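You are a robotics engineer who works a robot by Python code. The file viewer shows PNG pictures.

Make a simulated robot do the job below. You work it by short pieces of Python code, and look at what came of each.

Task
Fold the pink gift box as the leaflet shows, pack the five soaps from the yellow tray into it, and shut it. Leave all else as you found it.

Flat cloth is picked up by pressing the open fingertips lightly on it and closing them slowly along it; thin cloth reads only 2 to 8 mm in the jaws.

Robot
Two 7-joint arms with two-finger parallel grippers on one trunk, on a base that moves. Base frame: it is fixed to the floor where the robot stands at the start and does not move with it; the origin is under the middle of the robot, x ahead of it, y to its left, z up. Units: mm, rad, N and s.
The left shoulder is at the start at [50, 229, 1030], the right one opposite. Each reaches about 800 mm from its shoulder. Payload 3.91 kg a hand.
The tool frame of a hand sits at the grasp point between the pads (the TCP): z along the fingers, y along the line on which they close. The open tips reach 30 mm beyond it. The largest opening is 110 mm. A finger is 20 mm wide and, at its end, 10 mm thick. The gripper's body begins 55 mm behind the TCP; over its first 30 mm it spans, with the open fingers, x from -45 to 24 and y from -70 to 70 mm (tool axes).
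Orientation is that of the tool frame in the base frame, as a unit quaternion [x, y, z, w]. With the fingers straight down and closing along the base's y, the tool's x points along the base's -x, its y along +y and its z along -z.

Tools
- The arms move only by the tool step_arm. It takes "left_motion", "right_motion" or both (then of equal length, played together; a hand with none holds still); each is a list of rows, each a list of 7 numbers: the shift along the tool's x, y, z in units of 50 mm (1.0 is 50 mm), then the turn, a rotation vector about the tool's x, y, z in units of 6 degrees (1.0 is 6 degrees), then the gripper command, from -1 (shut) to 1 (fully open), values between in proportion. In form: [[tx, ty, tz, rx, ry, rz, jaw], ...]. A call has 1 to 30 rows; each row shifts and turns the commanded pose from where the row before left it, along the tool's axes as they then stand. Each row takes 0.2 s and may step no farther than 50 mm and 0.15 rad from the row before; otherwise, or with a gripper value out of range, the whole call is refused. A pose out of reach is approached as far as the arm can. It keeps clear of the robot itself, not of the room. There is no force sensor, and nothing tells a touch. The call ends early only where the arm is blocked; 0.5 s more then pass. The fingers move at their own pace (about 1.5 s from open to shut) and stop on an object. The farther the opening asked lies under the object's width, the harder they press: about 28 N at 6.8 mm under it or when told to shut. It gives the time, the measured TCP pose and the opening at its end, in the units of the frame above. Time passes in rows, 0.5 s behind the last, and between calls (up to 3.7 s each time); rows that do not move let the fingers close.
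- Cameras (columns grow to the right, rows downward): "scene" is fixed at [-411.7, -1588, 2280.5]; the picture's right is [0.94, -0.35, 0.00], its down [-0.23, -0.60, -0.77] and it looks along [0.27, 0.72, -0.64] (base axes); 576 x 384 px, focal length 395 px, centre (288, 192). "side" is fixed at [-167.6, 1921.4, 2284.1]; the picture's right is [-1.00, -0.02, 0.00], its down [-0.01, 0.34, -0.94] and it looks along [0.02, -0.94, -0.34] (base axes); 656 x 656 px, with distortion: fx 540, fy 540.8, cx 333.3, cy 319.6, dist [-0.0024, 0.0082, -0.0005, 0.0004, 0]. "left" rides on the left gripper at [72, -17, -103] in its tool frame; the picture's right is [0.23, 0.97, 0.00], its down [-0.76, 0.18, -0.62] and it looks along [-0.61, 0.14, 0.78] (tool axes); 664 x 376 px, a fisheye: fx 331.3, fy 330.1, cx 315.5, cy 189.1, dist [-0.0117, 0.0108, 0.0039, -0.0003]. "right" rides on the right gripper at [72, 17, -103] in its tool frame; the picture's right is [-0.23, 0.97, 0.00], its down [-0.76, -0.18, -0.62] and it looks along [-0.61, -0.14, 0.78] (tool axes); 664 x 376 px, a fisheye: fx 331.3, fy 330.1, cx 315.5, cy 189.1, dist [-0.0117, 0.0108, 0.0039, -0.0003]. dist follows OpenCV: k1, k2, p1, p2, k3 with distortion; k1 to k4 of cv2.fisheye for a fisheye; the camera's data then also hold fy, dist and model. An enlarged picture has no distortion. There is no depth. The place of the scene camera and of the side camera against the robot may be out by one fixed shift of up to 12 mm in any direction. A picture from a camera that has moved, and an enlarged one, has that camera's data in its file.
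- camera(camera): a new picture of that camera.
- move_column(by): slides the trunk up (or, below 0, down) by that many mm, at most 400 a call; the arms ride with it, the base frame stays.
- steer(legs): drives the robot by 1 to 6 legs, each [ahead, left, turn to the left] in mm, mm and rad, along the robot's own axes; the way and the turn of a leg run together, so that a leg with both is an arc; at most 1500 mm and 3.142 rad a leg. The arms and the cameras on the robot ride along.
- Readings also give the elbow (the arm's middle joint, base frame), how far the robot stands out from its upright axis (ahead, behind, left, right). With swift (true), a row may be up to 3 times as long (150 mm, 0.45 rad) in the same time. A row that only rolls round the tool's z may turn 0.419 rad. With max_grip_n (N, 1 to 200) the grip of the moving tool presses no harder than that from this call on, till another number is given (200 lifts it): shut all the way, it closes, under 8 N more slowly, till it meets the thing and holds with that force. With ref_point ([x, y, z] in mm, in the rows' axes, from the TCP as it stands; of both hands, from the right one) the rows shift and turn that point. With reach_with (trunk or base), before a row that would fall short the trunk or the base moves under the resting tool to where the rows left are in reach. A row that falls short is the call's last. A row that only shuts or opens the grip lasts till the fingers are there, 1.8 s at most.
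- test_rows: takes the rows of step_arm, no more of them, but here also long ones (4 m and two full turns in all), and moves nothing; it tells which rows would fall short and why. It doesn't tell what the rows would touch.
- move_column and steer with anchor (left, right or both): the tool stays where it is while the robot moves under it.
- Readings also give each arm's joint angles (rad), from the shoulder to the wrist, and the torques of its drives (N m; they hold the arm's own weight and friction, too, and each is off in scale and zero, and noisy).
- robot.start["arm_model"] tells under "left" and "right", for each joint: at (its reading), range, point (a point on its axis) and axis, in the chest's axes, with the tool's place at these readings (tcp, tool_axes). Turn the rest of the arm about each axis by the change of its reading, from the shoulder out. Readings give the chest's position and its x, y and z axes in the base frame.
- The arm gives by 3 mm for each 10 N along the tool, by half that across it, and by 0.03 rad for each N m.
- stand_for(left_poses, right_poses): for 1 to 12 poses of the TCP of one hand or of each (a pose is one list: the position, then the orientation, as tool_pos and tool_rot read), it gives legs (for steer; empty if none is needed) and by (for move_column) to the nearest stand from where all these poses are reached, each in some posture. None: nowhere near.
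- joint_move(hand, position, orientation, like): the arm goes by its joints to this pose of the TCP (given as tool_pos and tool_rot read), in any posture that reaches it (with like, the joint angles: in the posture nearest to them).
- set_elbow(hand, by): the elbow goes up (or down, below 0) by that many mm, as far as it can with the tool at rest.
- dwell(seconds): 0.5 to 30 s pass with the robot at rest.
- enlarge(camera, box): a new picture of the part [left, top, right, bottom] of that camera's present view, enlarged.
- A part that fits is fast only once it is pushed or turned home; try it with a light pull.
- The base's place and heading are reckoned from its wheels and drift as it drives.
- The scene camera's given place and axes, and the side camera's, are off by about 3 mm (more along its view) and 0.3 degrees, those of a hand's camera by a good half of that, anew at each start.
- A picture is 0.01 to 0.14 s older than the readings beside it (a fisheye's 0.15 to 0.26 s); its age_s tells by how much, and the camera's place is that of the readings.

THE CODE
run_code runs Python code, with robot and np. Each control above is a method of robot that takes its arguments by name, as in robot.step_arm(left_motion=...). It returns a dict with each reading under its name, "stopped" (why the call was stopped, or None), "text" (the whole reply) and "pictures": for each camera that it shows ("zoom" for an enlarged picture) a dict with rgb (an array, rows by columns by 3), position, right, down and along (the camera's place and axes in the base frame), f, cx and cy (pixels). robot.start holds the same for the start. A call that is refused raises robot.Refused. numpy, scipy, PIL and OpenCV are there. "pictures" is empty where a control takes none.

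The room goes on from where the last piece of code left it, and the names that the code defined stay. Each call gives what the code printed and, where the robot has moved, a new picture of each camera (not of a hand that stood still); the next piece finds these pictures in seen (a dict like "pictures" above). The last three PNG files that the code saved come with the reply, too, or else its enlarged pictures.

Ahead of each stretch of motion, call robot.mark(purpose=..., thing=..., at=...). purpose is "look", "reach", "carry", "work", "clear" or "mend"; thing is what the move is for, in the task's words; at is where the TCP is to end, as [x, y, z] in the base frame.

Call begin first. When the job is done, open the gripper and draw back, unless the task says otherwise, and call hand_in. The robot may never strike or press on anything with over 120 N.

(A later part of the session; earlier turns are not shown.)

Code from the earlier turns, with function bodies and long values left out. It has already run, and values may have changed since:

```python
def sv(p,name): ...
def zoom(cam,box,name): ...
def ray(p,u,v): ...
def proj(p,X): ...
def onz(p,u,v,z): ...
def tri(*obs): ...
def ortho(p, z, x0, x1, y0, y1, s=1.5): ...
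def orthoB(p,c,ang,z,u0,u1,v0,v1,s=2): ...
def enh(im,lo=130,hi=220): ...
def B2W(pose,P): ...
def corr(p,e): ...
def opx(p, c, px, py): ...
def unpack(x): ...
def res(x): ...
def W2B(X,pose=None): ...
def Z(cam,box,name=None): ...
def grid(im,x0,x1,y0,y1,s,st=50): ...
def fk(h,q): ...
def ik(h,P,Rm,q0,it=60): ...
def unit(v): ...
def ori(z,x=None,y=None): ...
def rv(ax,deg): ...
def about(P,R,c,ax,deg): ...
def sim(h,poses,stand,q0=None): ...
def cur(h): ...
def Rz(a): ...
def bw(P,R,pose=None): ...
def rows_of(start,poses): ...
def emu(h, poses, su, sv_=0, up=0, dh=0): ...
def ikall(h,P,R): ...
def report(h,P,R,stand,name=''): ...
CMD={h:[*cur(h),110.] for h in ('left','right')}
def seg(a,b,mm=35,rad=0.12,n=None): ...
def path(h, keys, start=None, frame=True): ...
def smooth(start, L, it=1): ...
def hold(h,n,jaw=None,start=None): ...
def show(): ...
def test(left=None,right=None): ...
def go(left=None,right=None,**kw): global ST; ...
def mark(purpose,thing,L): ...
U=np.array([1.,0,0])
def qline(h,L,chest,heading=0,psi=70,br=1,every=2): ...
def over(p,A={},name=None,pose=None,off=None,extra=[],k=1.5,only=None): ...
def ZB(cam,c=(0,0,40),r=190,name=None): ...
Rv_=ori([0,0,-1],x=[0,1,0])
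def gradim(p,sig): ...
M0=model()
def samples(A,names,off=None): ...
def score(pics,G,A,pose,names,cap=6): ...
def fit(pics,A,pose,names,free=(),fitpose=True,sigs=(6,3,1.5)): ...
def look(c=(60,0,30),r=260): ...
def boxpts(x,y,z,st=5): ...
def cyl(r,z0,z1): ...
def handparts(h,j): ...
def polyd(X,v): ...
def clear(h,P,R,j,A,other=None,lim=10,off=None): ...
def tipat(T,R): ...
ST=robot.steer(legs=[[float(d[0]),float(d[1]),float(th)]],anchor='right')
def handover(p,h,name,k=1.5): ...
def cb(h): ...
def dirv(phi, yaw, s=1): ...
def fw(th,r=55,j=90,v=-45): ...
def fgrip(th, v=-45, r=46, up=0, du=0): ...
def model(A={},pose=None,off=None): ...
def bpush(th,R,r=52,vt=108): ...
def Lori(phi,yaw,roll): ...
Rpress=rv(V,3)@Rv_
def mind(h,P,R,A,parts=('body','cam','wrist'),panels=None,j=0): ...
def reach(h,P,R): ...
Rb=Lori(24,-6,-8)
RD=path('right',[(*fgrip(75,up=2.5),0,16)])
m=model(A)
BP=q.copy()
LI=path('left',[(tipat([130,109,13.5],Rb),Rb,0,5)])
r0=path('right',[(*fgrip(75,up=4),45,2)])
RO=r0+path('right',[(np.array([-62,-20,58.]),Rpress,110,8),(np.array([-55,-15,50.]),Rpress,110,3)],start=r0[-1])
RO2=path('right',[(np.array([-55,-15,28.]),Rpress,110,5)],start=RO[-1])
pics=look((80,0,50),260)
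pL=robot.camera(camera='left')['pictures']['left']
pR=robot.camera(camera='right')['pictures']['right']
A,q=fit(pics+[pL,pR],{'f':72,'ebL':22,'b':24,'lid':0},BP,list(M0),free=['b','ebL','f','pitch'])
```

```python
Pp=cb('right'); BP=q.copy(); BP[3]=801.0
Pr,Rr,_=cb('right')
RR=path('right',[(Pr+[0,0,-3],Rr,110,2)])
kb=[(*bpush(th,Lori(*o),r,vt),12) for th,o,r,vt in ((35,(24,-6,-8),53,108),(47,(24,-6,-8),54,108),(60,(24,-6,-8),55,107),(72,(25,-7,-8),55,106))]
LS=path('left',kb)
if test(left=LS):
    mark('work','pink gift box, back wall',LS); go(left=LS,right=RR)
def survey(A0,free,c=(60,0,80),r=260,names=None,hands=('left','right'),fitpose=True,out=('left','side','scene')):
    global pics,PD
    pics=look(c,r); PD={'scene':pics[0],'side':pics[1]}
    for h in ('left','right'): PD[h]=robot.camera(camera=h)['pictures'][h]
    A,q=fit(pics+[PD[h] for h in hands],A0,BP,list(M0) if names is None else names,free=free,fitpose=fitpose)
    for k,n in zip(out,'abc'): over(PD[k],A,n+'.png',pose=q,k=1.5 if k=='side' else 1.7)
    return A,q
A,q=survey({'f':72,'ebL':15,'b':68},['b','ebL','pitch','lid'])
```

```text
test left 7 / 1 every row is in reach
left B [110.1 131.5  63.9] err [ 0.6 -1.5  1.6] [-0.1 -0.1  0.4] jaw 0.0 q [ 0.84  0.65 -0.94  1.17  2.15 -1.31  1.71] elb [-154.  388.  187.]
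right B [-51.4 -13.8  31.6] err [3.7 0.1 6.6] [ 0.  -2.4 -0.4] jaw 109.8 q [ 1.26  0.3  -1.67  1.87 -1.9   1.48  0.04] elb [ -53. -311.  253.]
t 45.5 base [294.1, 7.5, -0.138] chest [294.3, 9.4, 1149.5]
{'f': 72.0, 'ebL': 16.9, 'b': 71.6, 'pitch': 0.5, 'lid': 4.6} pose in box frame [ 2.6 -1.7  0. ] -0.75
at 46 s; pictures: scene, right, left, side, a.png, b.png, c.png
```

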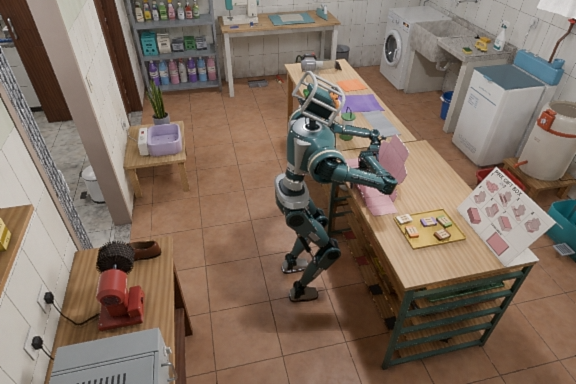

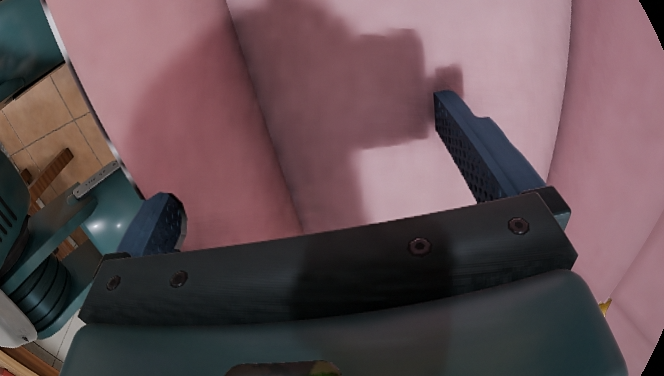

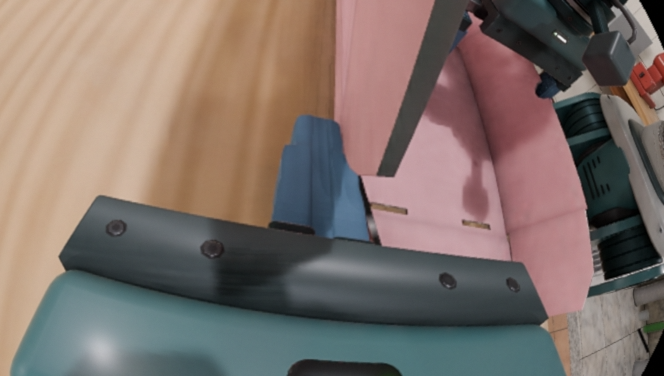

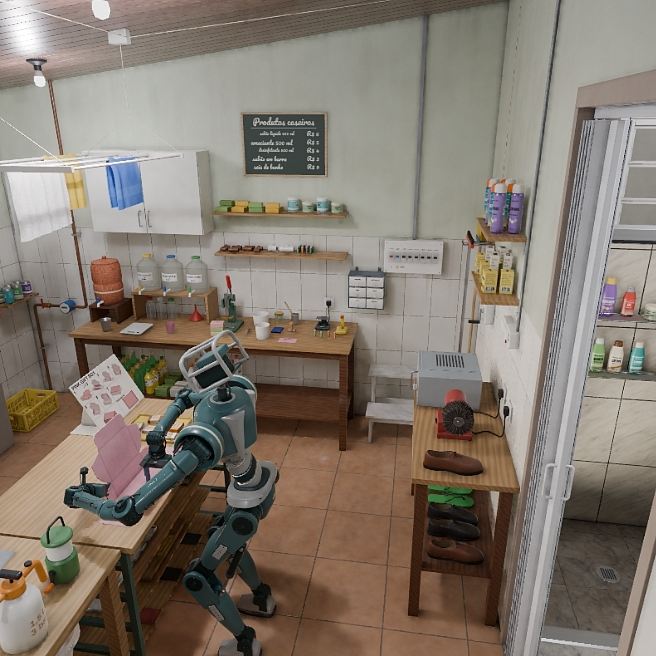

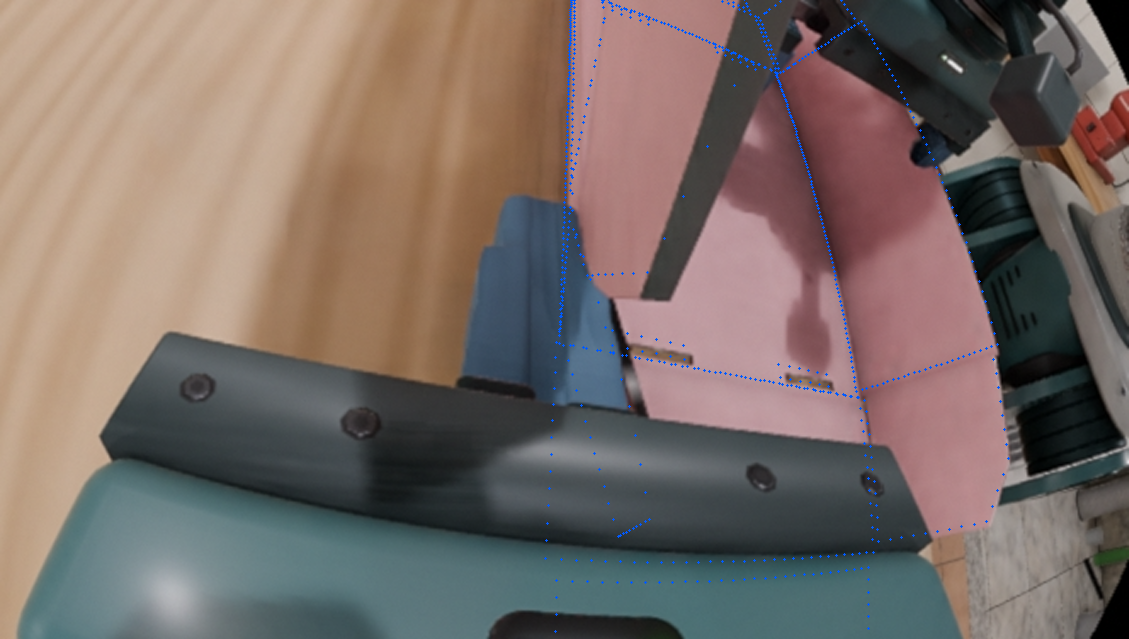

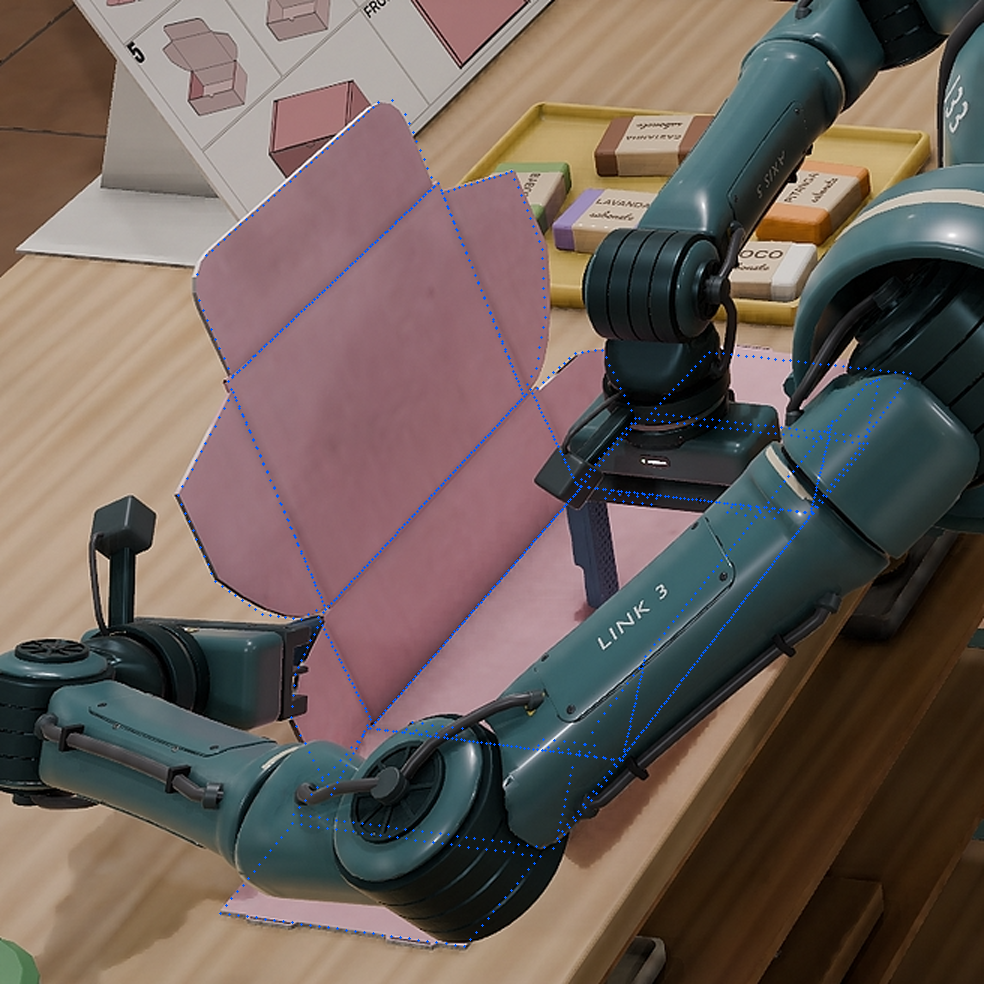

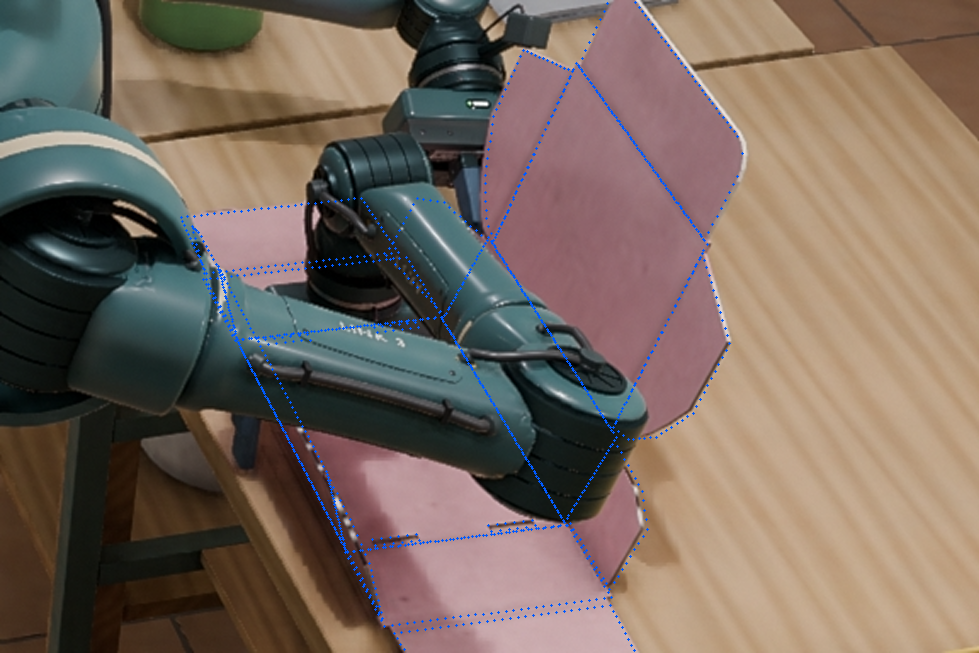

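```python
Lc,Rc=cb('left'),cb('right'); BP=q.copy()
Rhold=rv(U,28)@Rv_; Phold=tipat([0,-224,7.4],Rhold)
for th in (72,87,102,112,122,133):
    res_=[]
    for phi in (24,30,36,42,48):
      for yaw in (-7,-15,-25):
        for roll in (-15,0,15,30):
          for vt in (106,98):
            k=bpush(th,Lori(phi,yaw,roll),55,vt)
            res_.append((round(mind('left',k[0],k[1],{'b':th,'ebL':8,'lid':2},panels=('b','ebL','dL','lid'))),phi,yaw,roll,vt))
    d={r[1:]:r[0] for r in res_}
    print(th,sorted(res_)[::-1][:5],[d[k] for k in ((24,-7,-15,106),(24,-15,0,106),(30,-15,0,106),(30,-25,0,106),(36,-25,0,98),(42,-25,15,98))])
    print('   R',clear('right',Phold,Rhold,110,{'b':th,'f':72,'lid':5},lim=25))
```

```text
72 [(16, 24, -15, -15, 106), (16, 24, -25, -15, 106), (15, 24, -7, 30, 106), (14, 24, -7, -15, 106), (14, 24, -15, 30, 106)] [14, 5, -1, 4, -1, -1]
   R f+/table 3, f+/iR -0, f-/table 3, f-/iR -0
87 [(27, 24, -25, 0, 106), (25, 24, -25, 15, 106), (22, 24, -15, 0, 106), (22, 24, -25, 15, 98), (21, 24, -25, 0, 98)] [15, 22, 13, 18, 3, 3]
   R f+/table 3, f+/iR -0, f-/table 3, f-/iR -0
102 [(34, 24, -25, 30, 106), (33, 30, -25, 30, 106), (33, 30, -25, 15, 106), (33, 24, -25, 15, 106), (32, 30, -25, 30, 98)] [10, 24, 15, 22, 7, 11]
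   R f+/table 3, f+/iR -0, f-/table 3, f-/iR -0, cam/dR 20
112 [(39, 36, -25, 30, 106), (39, 30, -25, 30, 106), (37, 30, -25, 15, 106), (34, 36, -25, 30, 98), (34, 24, -25, 30, 106)] [7, 24, 15, 26, 13, 16]
   R f+/table 3, f+/iR -0, f-/table 3, f-/iR -0, cam/dR 20
122 [(44, 36, -25, 30, 106), (41, 24, -25, -15, 106), (39, 42, -25, 30, 106), (39, 36, -25, 30, 98), (39, 30, -25, 30, 106)] [16, 27, 21, 35, 27, 23]
   R f+/table 3, f+/iR -0, f-/table 3, f-/iR -0
133 [(48, 30, -25, -15, 106), (46, 42, -25, 30, 106), (46, 30, -25, 0, 106), (46, 24, -25, -15, 106), (45, 36, -25, -15, 106)] [25, 35, 33, 46, 41, 36]
   R f+/table 3, f+/iR -0, f-/table 3, f-/iR -0
at 46 s; pictures: none, as the robot has not moved
```

```python
SCH={42:((24,-6,-8),54,107),55:((24,-6,-10),55,107),70:((24,-10,-12),55,106),86:((24,-17,-6),55,104),102:((26,-22,0),55,102),113:((28,-22,0),55,100),123:((30,-22,0),55,100),133:((32,-22,0),55,100)}
def bk(ths,mm=14): return [(*bpush(t,Lori(*SCH[t][0]),*SCH[t][1:]),mm) for t in ths]
LS=path('left',bk((86,102),12)); LB=path('left',bk((86,70,55,42),16),start=LS[-1])
RM=path('right',[(np.array([-58,-25,50.]),Rv_,110,12),(tipat([-56,-200,28],Rhold),Rhold,110,36),(tipat([-45,-226,26],Rhold),Rhold,110,20),(tipat([0,-224,18],Rhold),Rhold,110,24),(Phold-[0,0,6],Rhold,110,7)])
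if test(left=LS+LB,right=RM):
    mark('work','pink gift box, back wall',LS); go(left=LS+LB)
A,q=survey({'f':72,'ebL':15,'b':43},['b','ebL','lid'])
```

```text
test left 11 / 1 every row is in reach
test right 16 / 1 every row is in reach
left B [129.1 134.4  37.2] err [-1.7  0.1  0.1] [-0.1 -0.1  0. ] jaw 0.0 q [ 0.87  0.52 -0.92  0.91  2.13 -1.39  1.59] elb [-140.  357.  181.]
right B [-54.4 -12.5  31.6] err [3.2 0.5 6.6] [ 0.2 -2.3 -0.2] jaw 109.8 q [ 1.26  0.3  -1.67  1.87 -1.9   1.48  0.04] elb [ -52. -313.  252.]
t 48.3 base [294.1, 7.5, -0.138] chest [293.9, 9.3, 1149.4]
{'f': 72.0, 'ebL': 18.8, 'b': 46.9, 'lid': 0.1} pose in box frame [-2.1  2.   0. ] 0.59
at 48 s; pictures: scene, left, side, a.png, b.png, c.png
```

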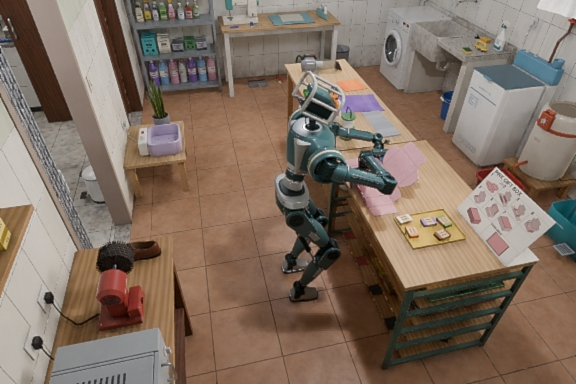

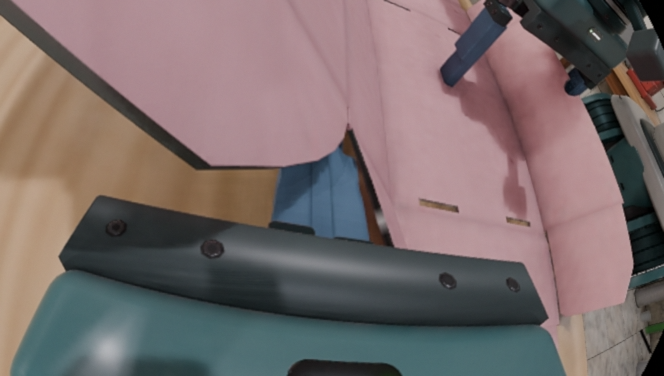

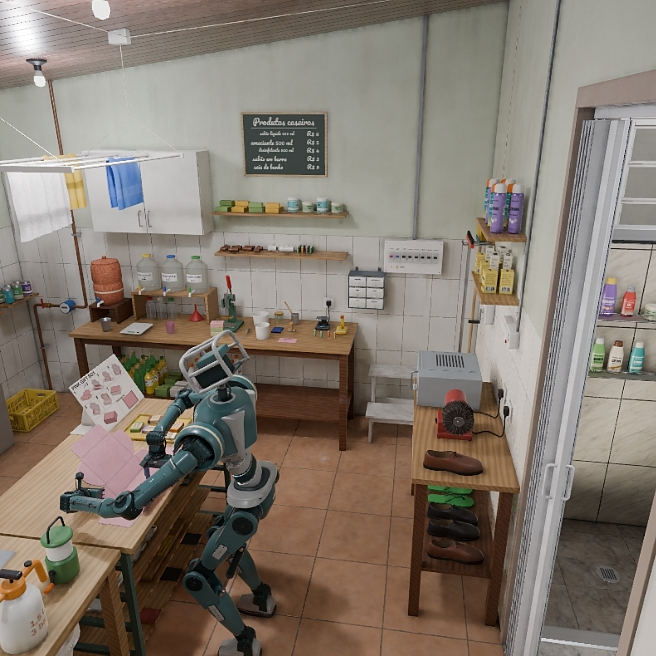

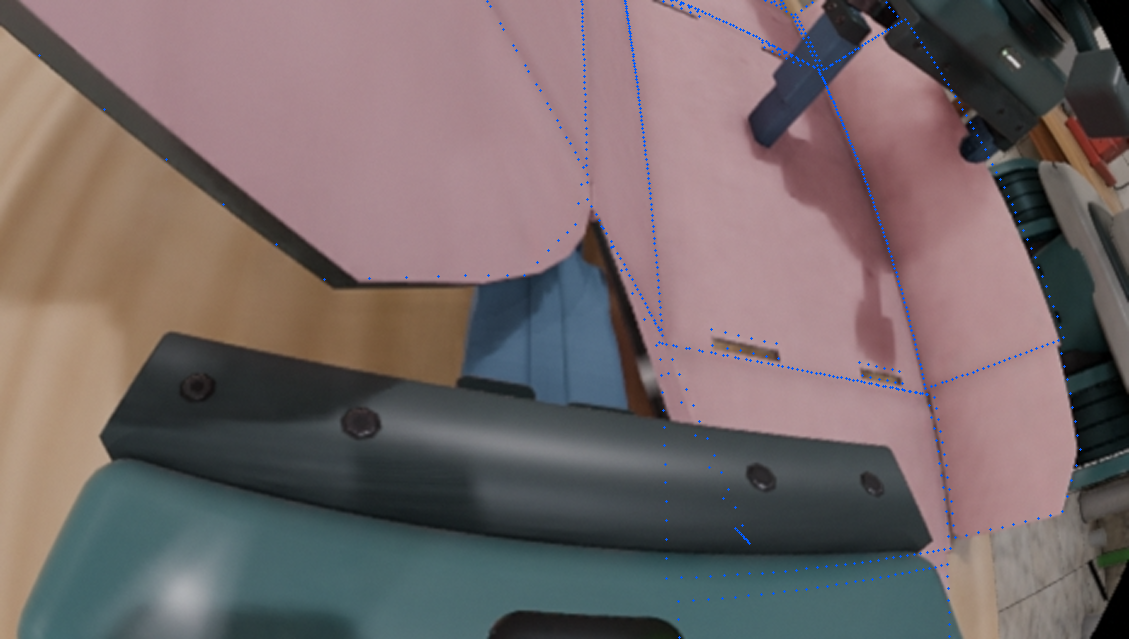

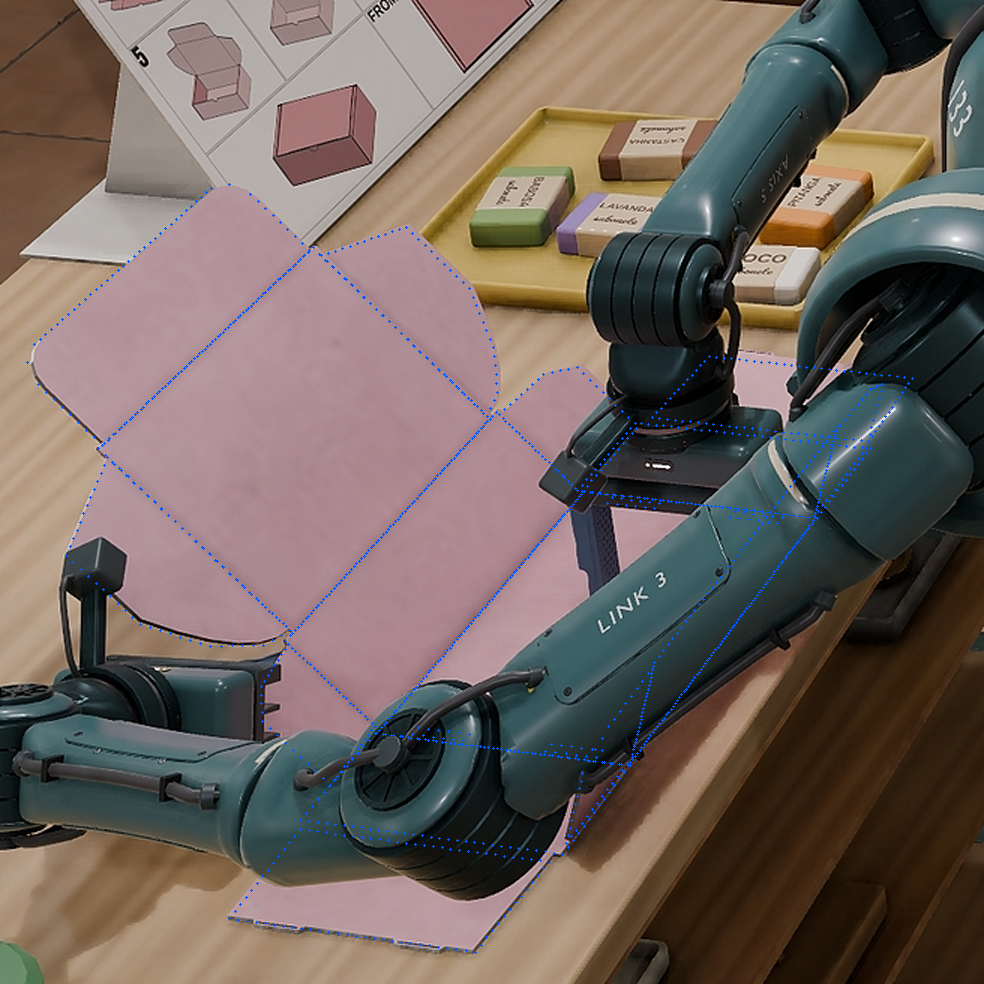

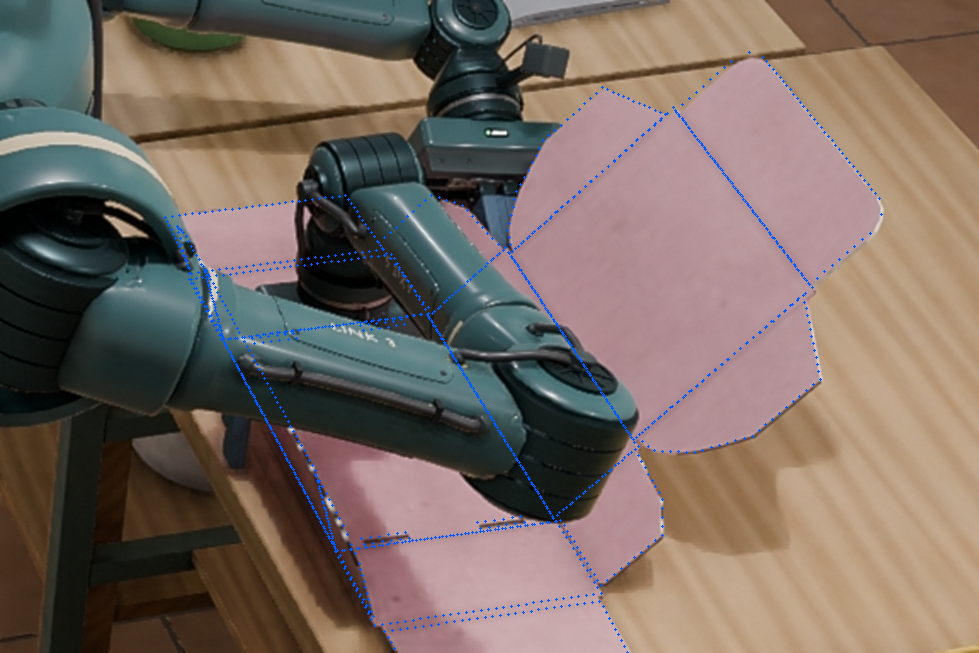

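```python
BP=q.copy()
RM=path('right',[(np.array([-58,-25,50.]),Rv_,110,12),(tipat([-56,-200,28],Rhold),Rhold,110,36),(tipat([-45,-226,26],Rhold),Rhold,110,20),(tipat([0,-224,18],Rhold),Rhold,110,24),(Phold-[0,0,6],Rhold,110,7)])
RM=smooth(CMD['right'],RM,1)
for P,R,j in RM[::2]: print(clear('right',W2B(P)[0],Rz(-BP[2])@R,j,A,lim=6))
LS=path('left',bk((55,70,86,102,113,123),15))
if test(left=LS,right=RM):
    mark('work','pink gift box, pin the right flap',RM); go(right=RM)
    mark('work','pink gift box, back wall',LS); go(left=LS); print(ST['left_joint torques'])
A,q=survey({'f':72,'ebL':19,'b':123},['b','ebL','lid'],c=(0,0,80),out=('left','side','right'))
```

```text
f+/table 1, f+/base -1, f-/table 5






f+/table 2, f+/iR -1, f-/table 2, f-/iR -1
test left 10 / 1 every row is in reach
test right 16 / 1 every row is in reach
left B [132.2 131.3  37.1] err [-2.1  0.5 -0. ] [-0.1 -0.1  0. ] jaw 0.0 q [ 0.87  0.52 -0.92  0.91  2.13 -1.39  1.59] elb [-135.  356.  180.]
right B [   0.7 -238.6   32.8] err [ 0.7 -0.5  4.9] [ 0.2  0.  -0.1] jaw 109.8 q [ 1.15  1.17 -1.56  1.91 -1.45  0.95 -0.95] elb [-209. -522.  295.]
t 51.8 base [294.1, 7.5, -0.138] chest [294.1, 9.9, 1149.6]
left B [ 66.3 123.6  70.4] err [-0.3 -0.5  1.2] [-0.3 -0.1  0.1] jaw 0.0 q [ 0.88  0.64 -0.98  1.25  2.08 -1.5   1.54] elb [-152.  389.  195.]
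right B [   0.7 -238.1   32.8] err [ 0.7 -0.   4.9] [ 0.3 -0.2  0.7] jaw 109.8 q [ 1.15  1.16 -1.56  1.91 -1.44  0.96 -0.96] elb [-206. -522.  292.]
t 54.3 base [294.1, 7.5, -0.138] chest [294.3, 9.9, 1149.5]
[10.65, 0.55, 5.29, 1.86, 1.18, -0.32, 0.0]
{'f': 72.0, 'ebL': -5.1, 'b': 125.6, 'lid': -0.3} pose in box frame [-23.2  -8.6   0. ] 5.58
at 54 s; pictures: scene, right, left, side, a.png, b.png, c.png
```

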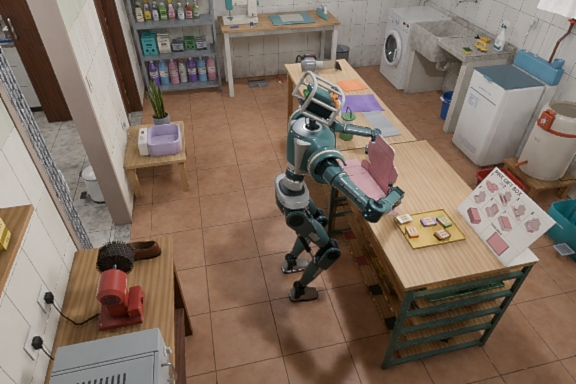

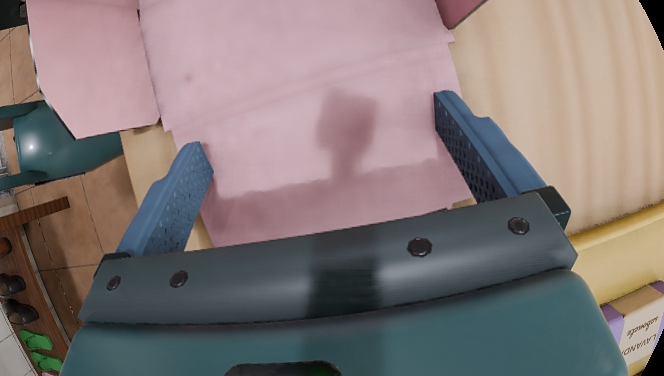

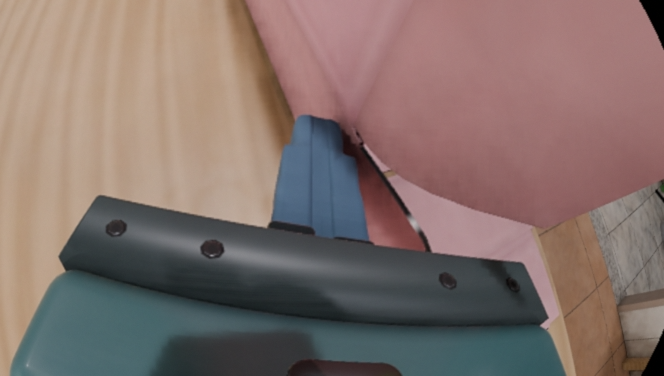

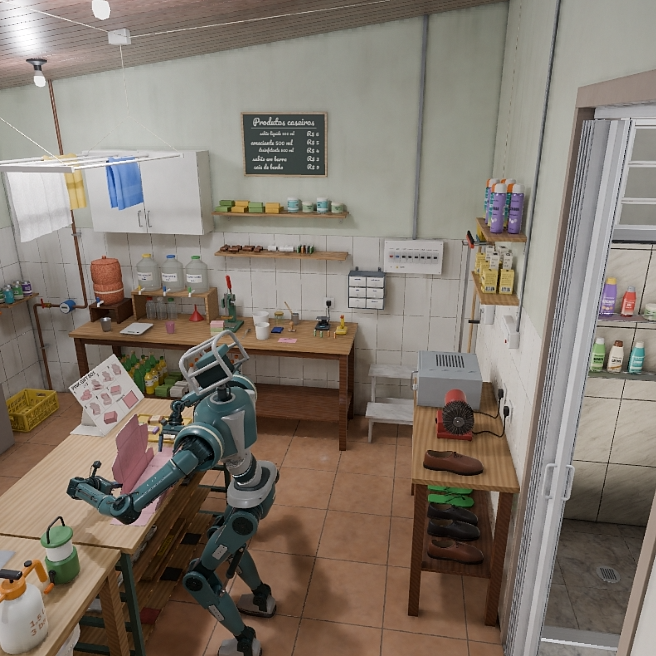

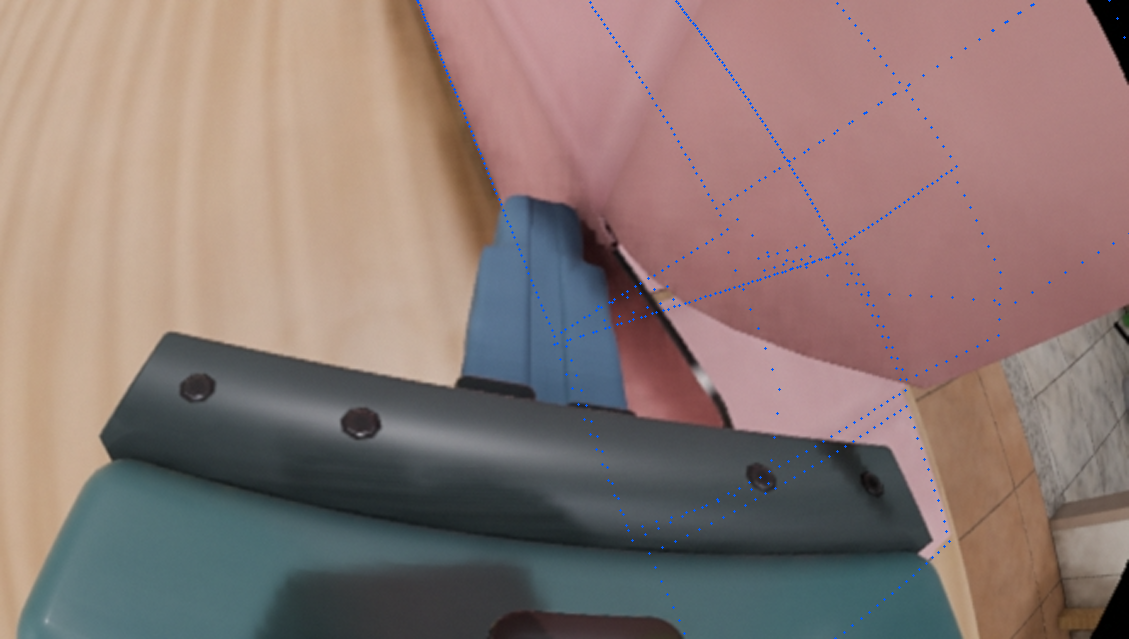

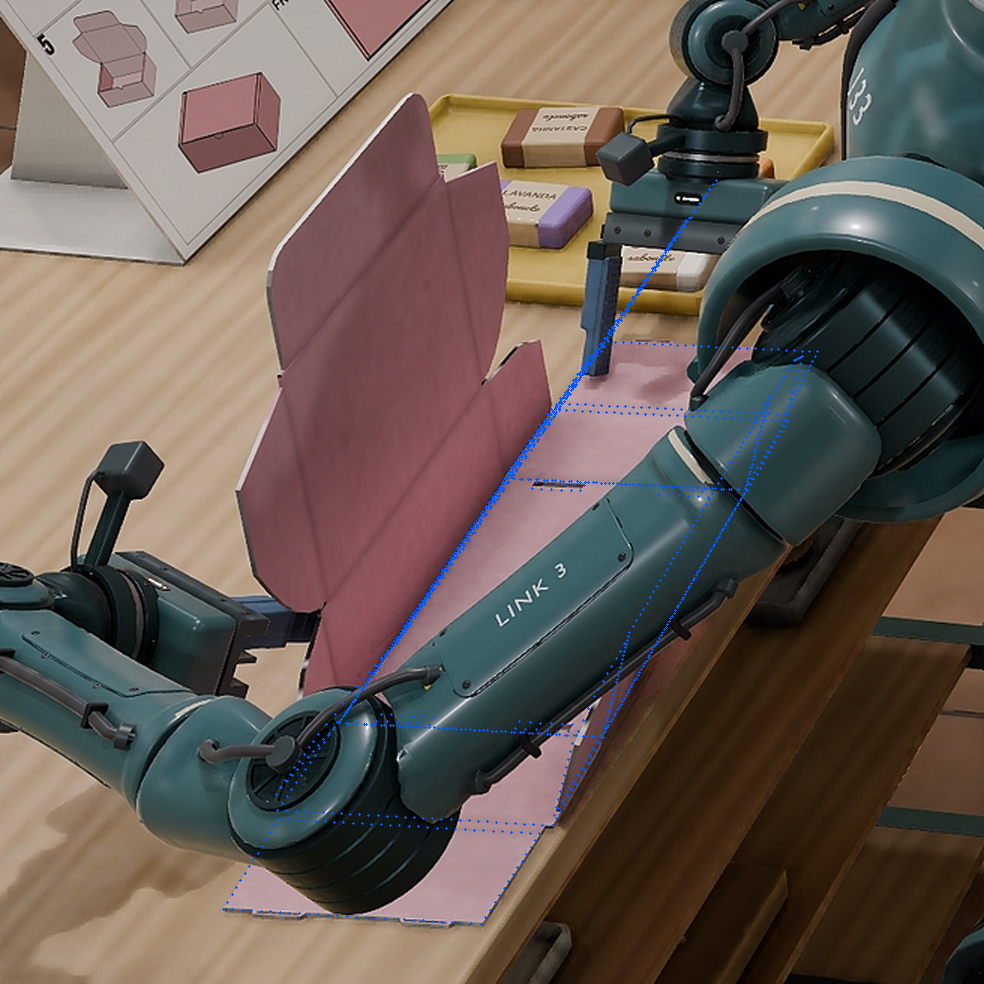

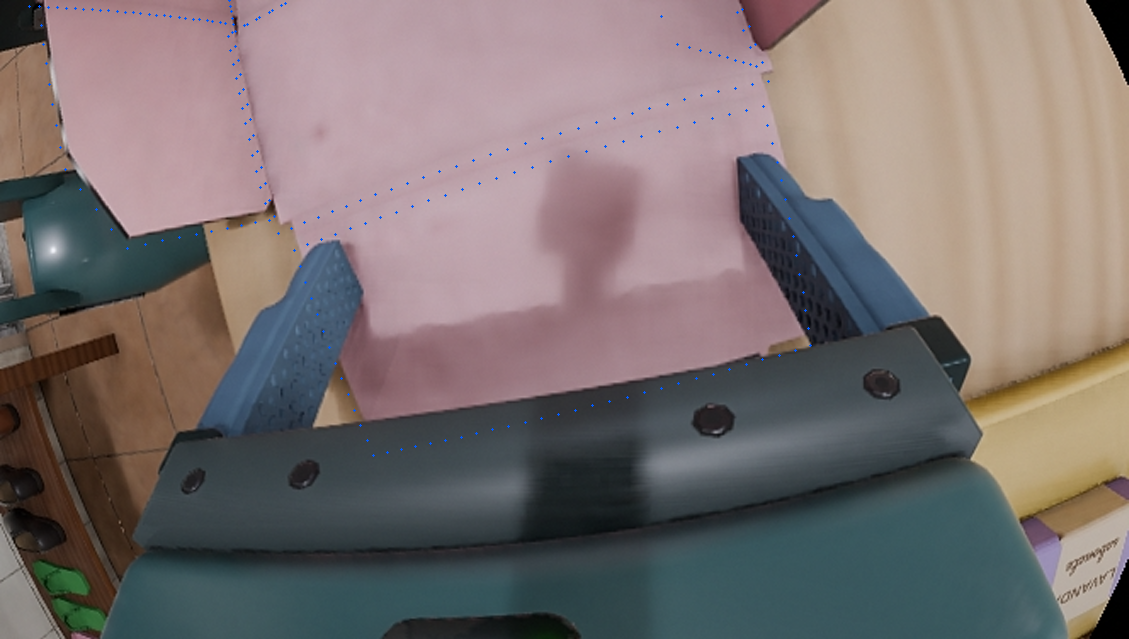

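```python
BP=q.copy()
A,q=survey({'f':72,'ebL':19,'b':88},['b','ebL','lid'],c=(0,0,80),out=('left','side','right'))
BP=q.copy(); Pl,Rl,_=cb('left'); T=Pl+30*Rl[:,2]; print('tip',T,np.hypot(T[0]-76.5,T[2]-1.4), cb('right')[0])
```

```text
{'f': 72.0, 'ebL': 12.9, 'b': 90.2, 'lid': -2.7} pose in box frame [-0.   0.3  0. ] -0.01
tip [ 90.23 100.06  54.24] 54.59211920449401 [   0.81 -230.91   27.89]
at 54 s; pictures: a.png, b.png, c.png
```

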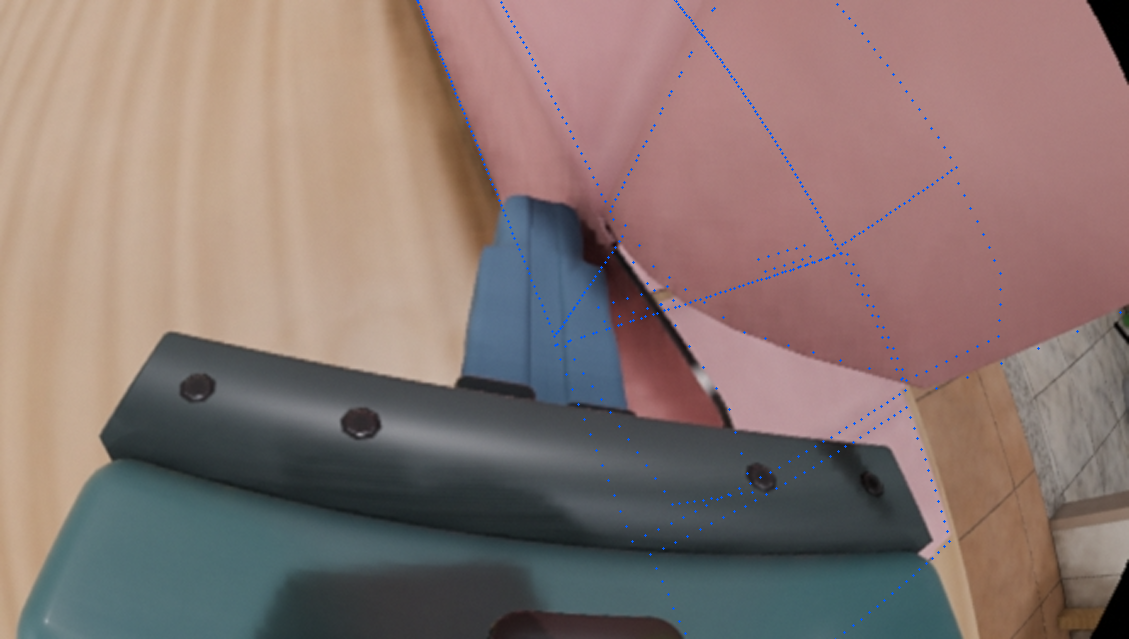

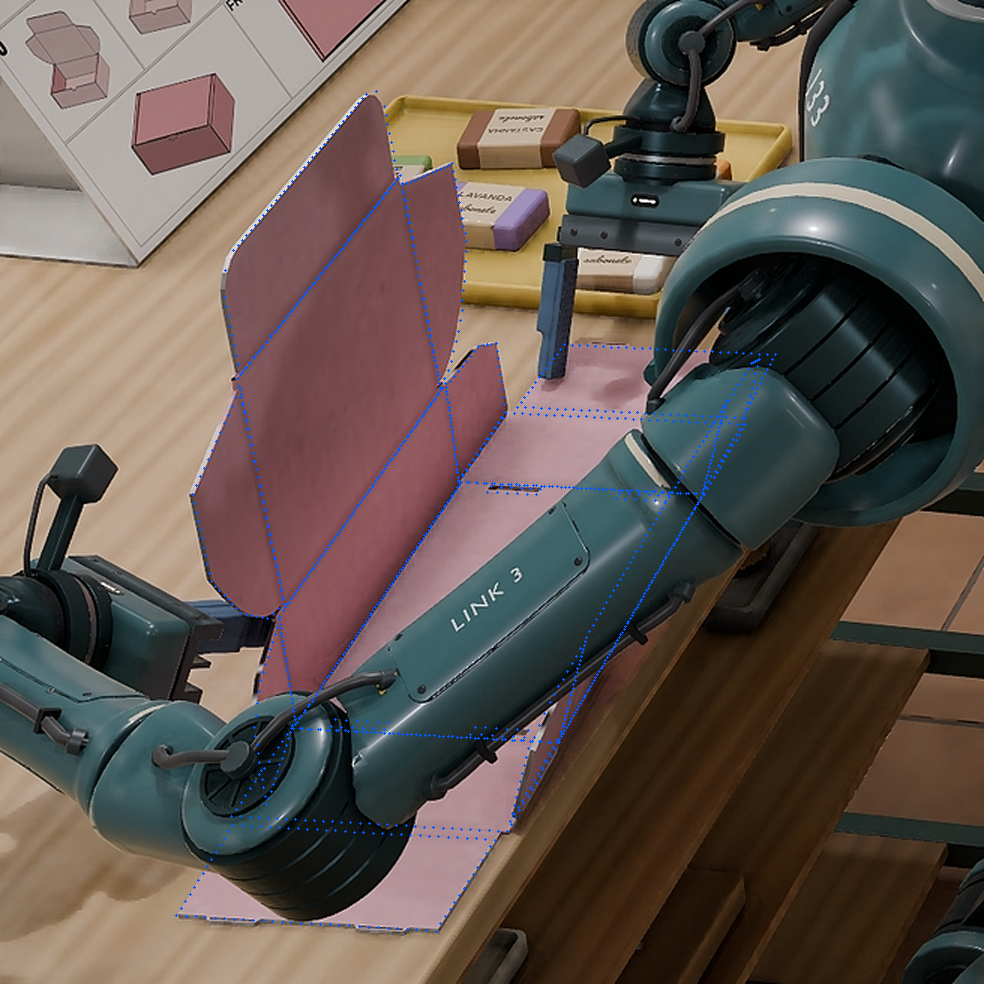

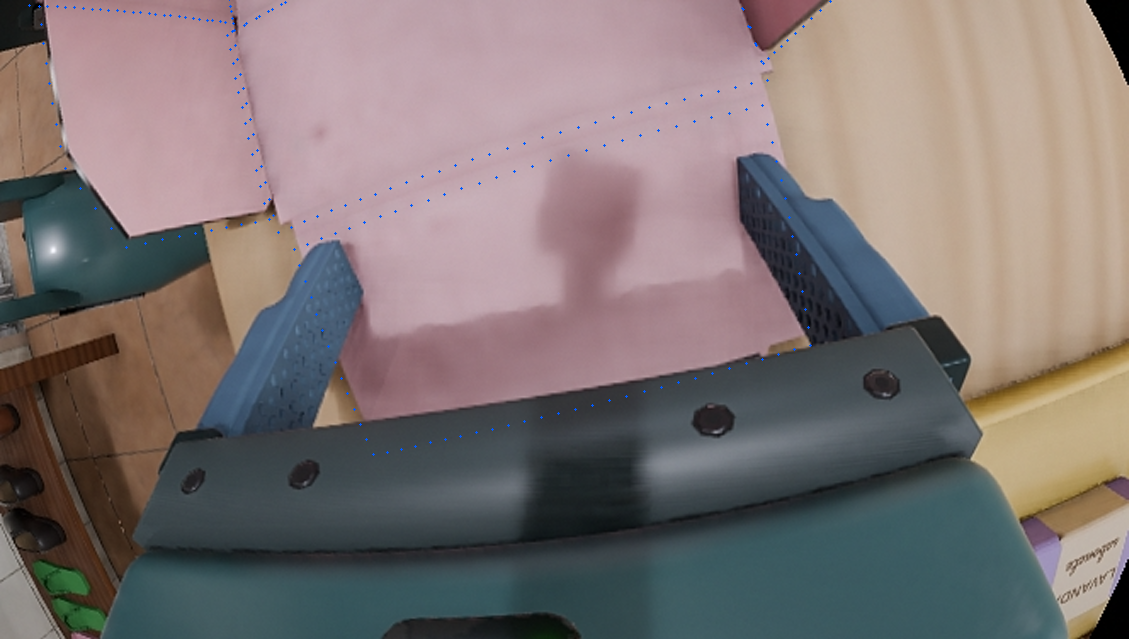

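```python
Pr,Rr,_=cb('right')
RR=path('right',[(Pr+[0,0,-7],Rr,110,4)])
LS=hold('left',2)+path('left',[(*bpush(t,Lori(phi,-24,0),r,100),9) for t,phi,r in ((102,30,53.5),(114,31,52),(126,32,50.5))])
if test(left=LS,right=RR):
    mark('work','pink gift box, back wall',LS); go(left=LS,right=RR); print(ST['left_joint torques'])
A,q=survey({'f':72,'ebL':15,'b':120},['b','lid'],c=(0,0,80),out=('left','side','right'))
```

```text
test left 8 / 1 every row is in reach
test right 2 / 1 every row is in reach
left B [ 67.4 123.5  67.3] err [0.5 0.2 2.1] [-0.3 -0.3  0.4] jaw 0.0 q [ 0.79  0.76 -0.97  1.49  2.05 -1.35  1.66] elb [-115.  440.  190.]
right B [   1.5 -229.2   32.1] err [ 0.7  1.7 11.2] [ 0.5 -0.1  1.1] jaw 109.8 q [ 1.15  1.16 -1.55  1.9  -1.43  0.96 -0.98] elb [-231. -492.  288.]
t 56.4 base [294.1, 7.5, -0.138] chest [294.2, 10.2, 1150.4]
[9.69, 1.13, 4.29, 2.44, 0.93, -0.53, 0.04]
{'f': 72.0, 'ebL': 15.0, 'b': 124.4, 'lid': -8.3} pose in box frame [-0.3 -0.8  0. ] 0.44
at 56 s; pictures: scene, left, side, a.png, b.png, c.png
```

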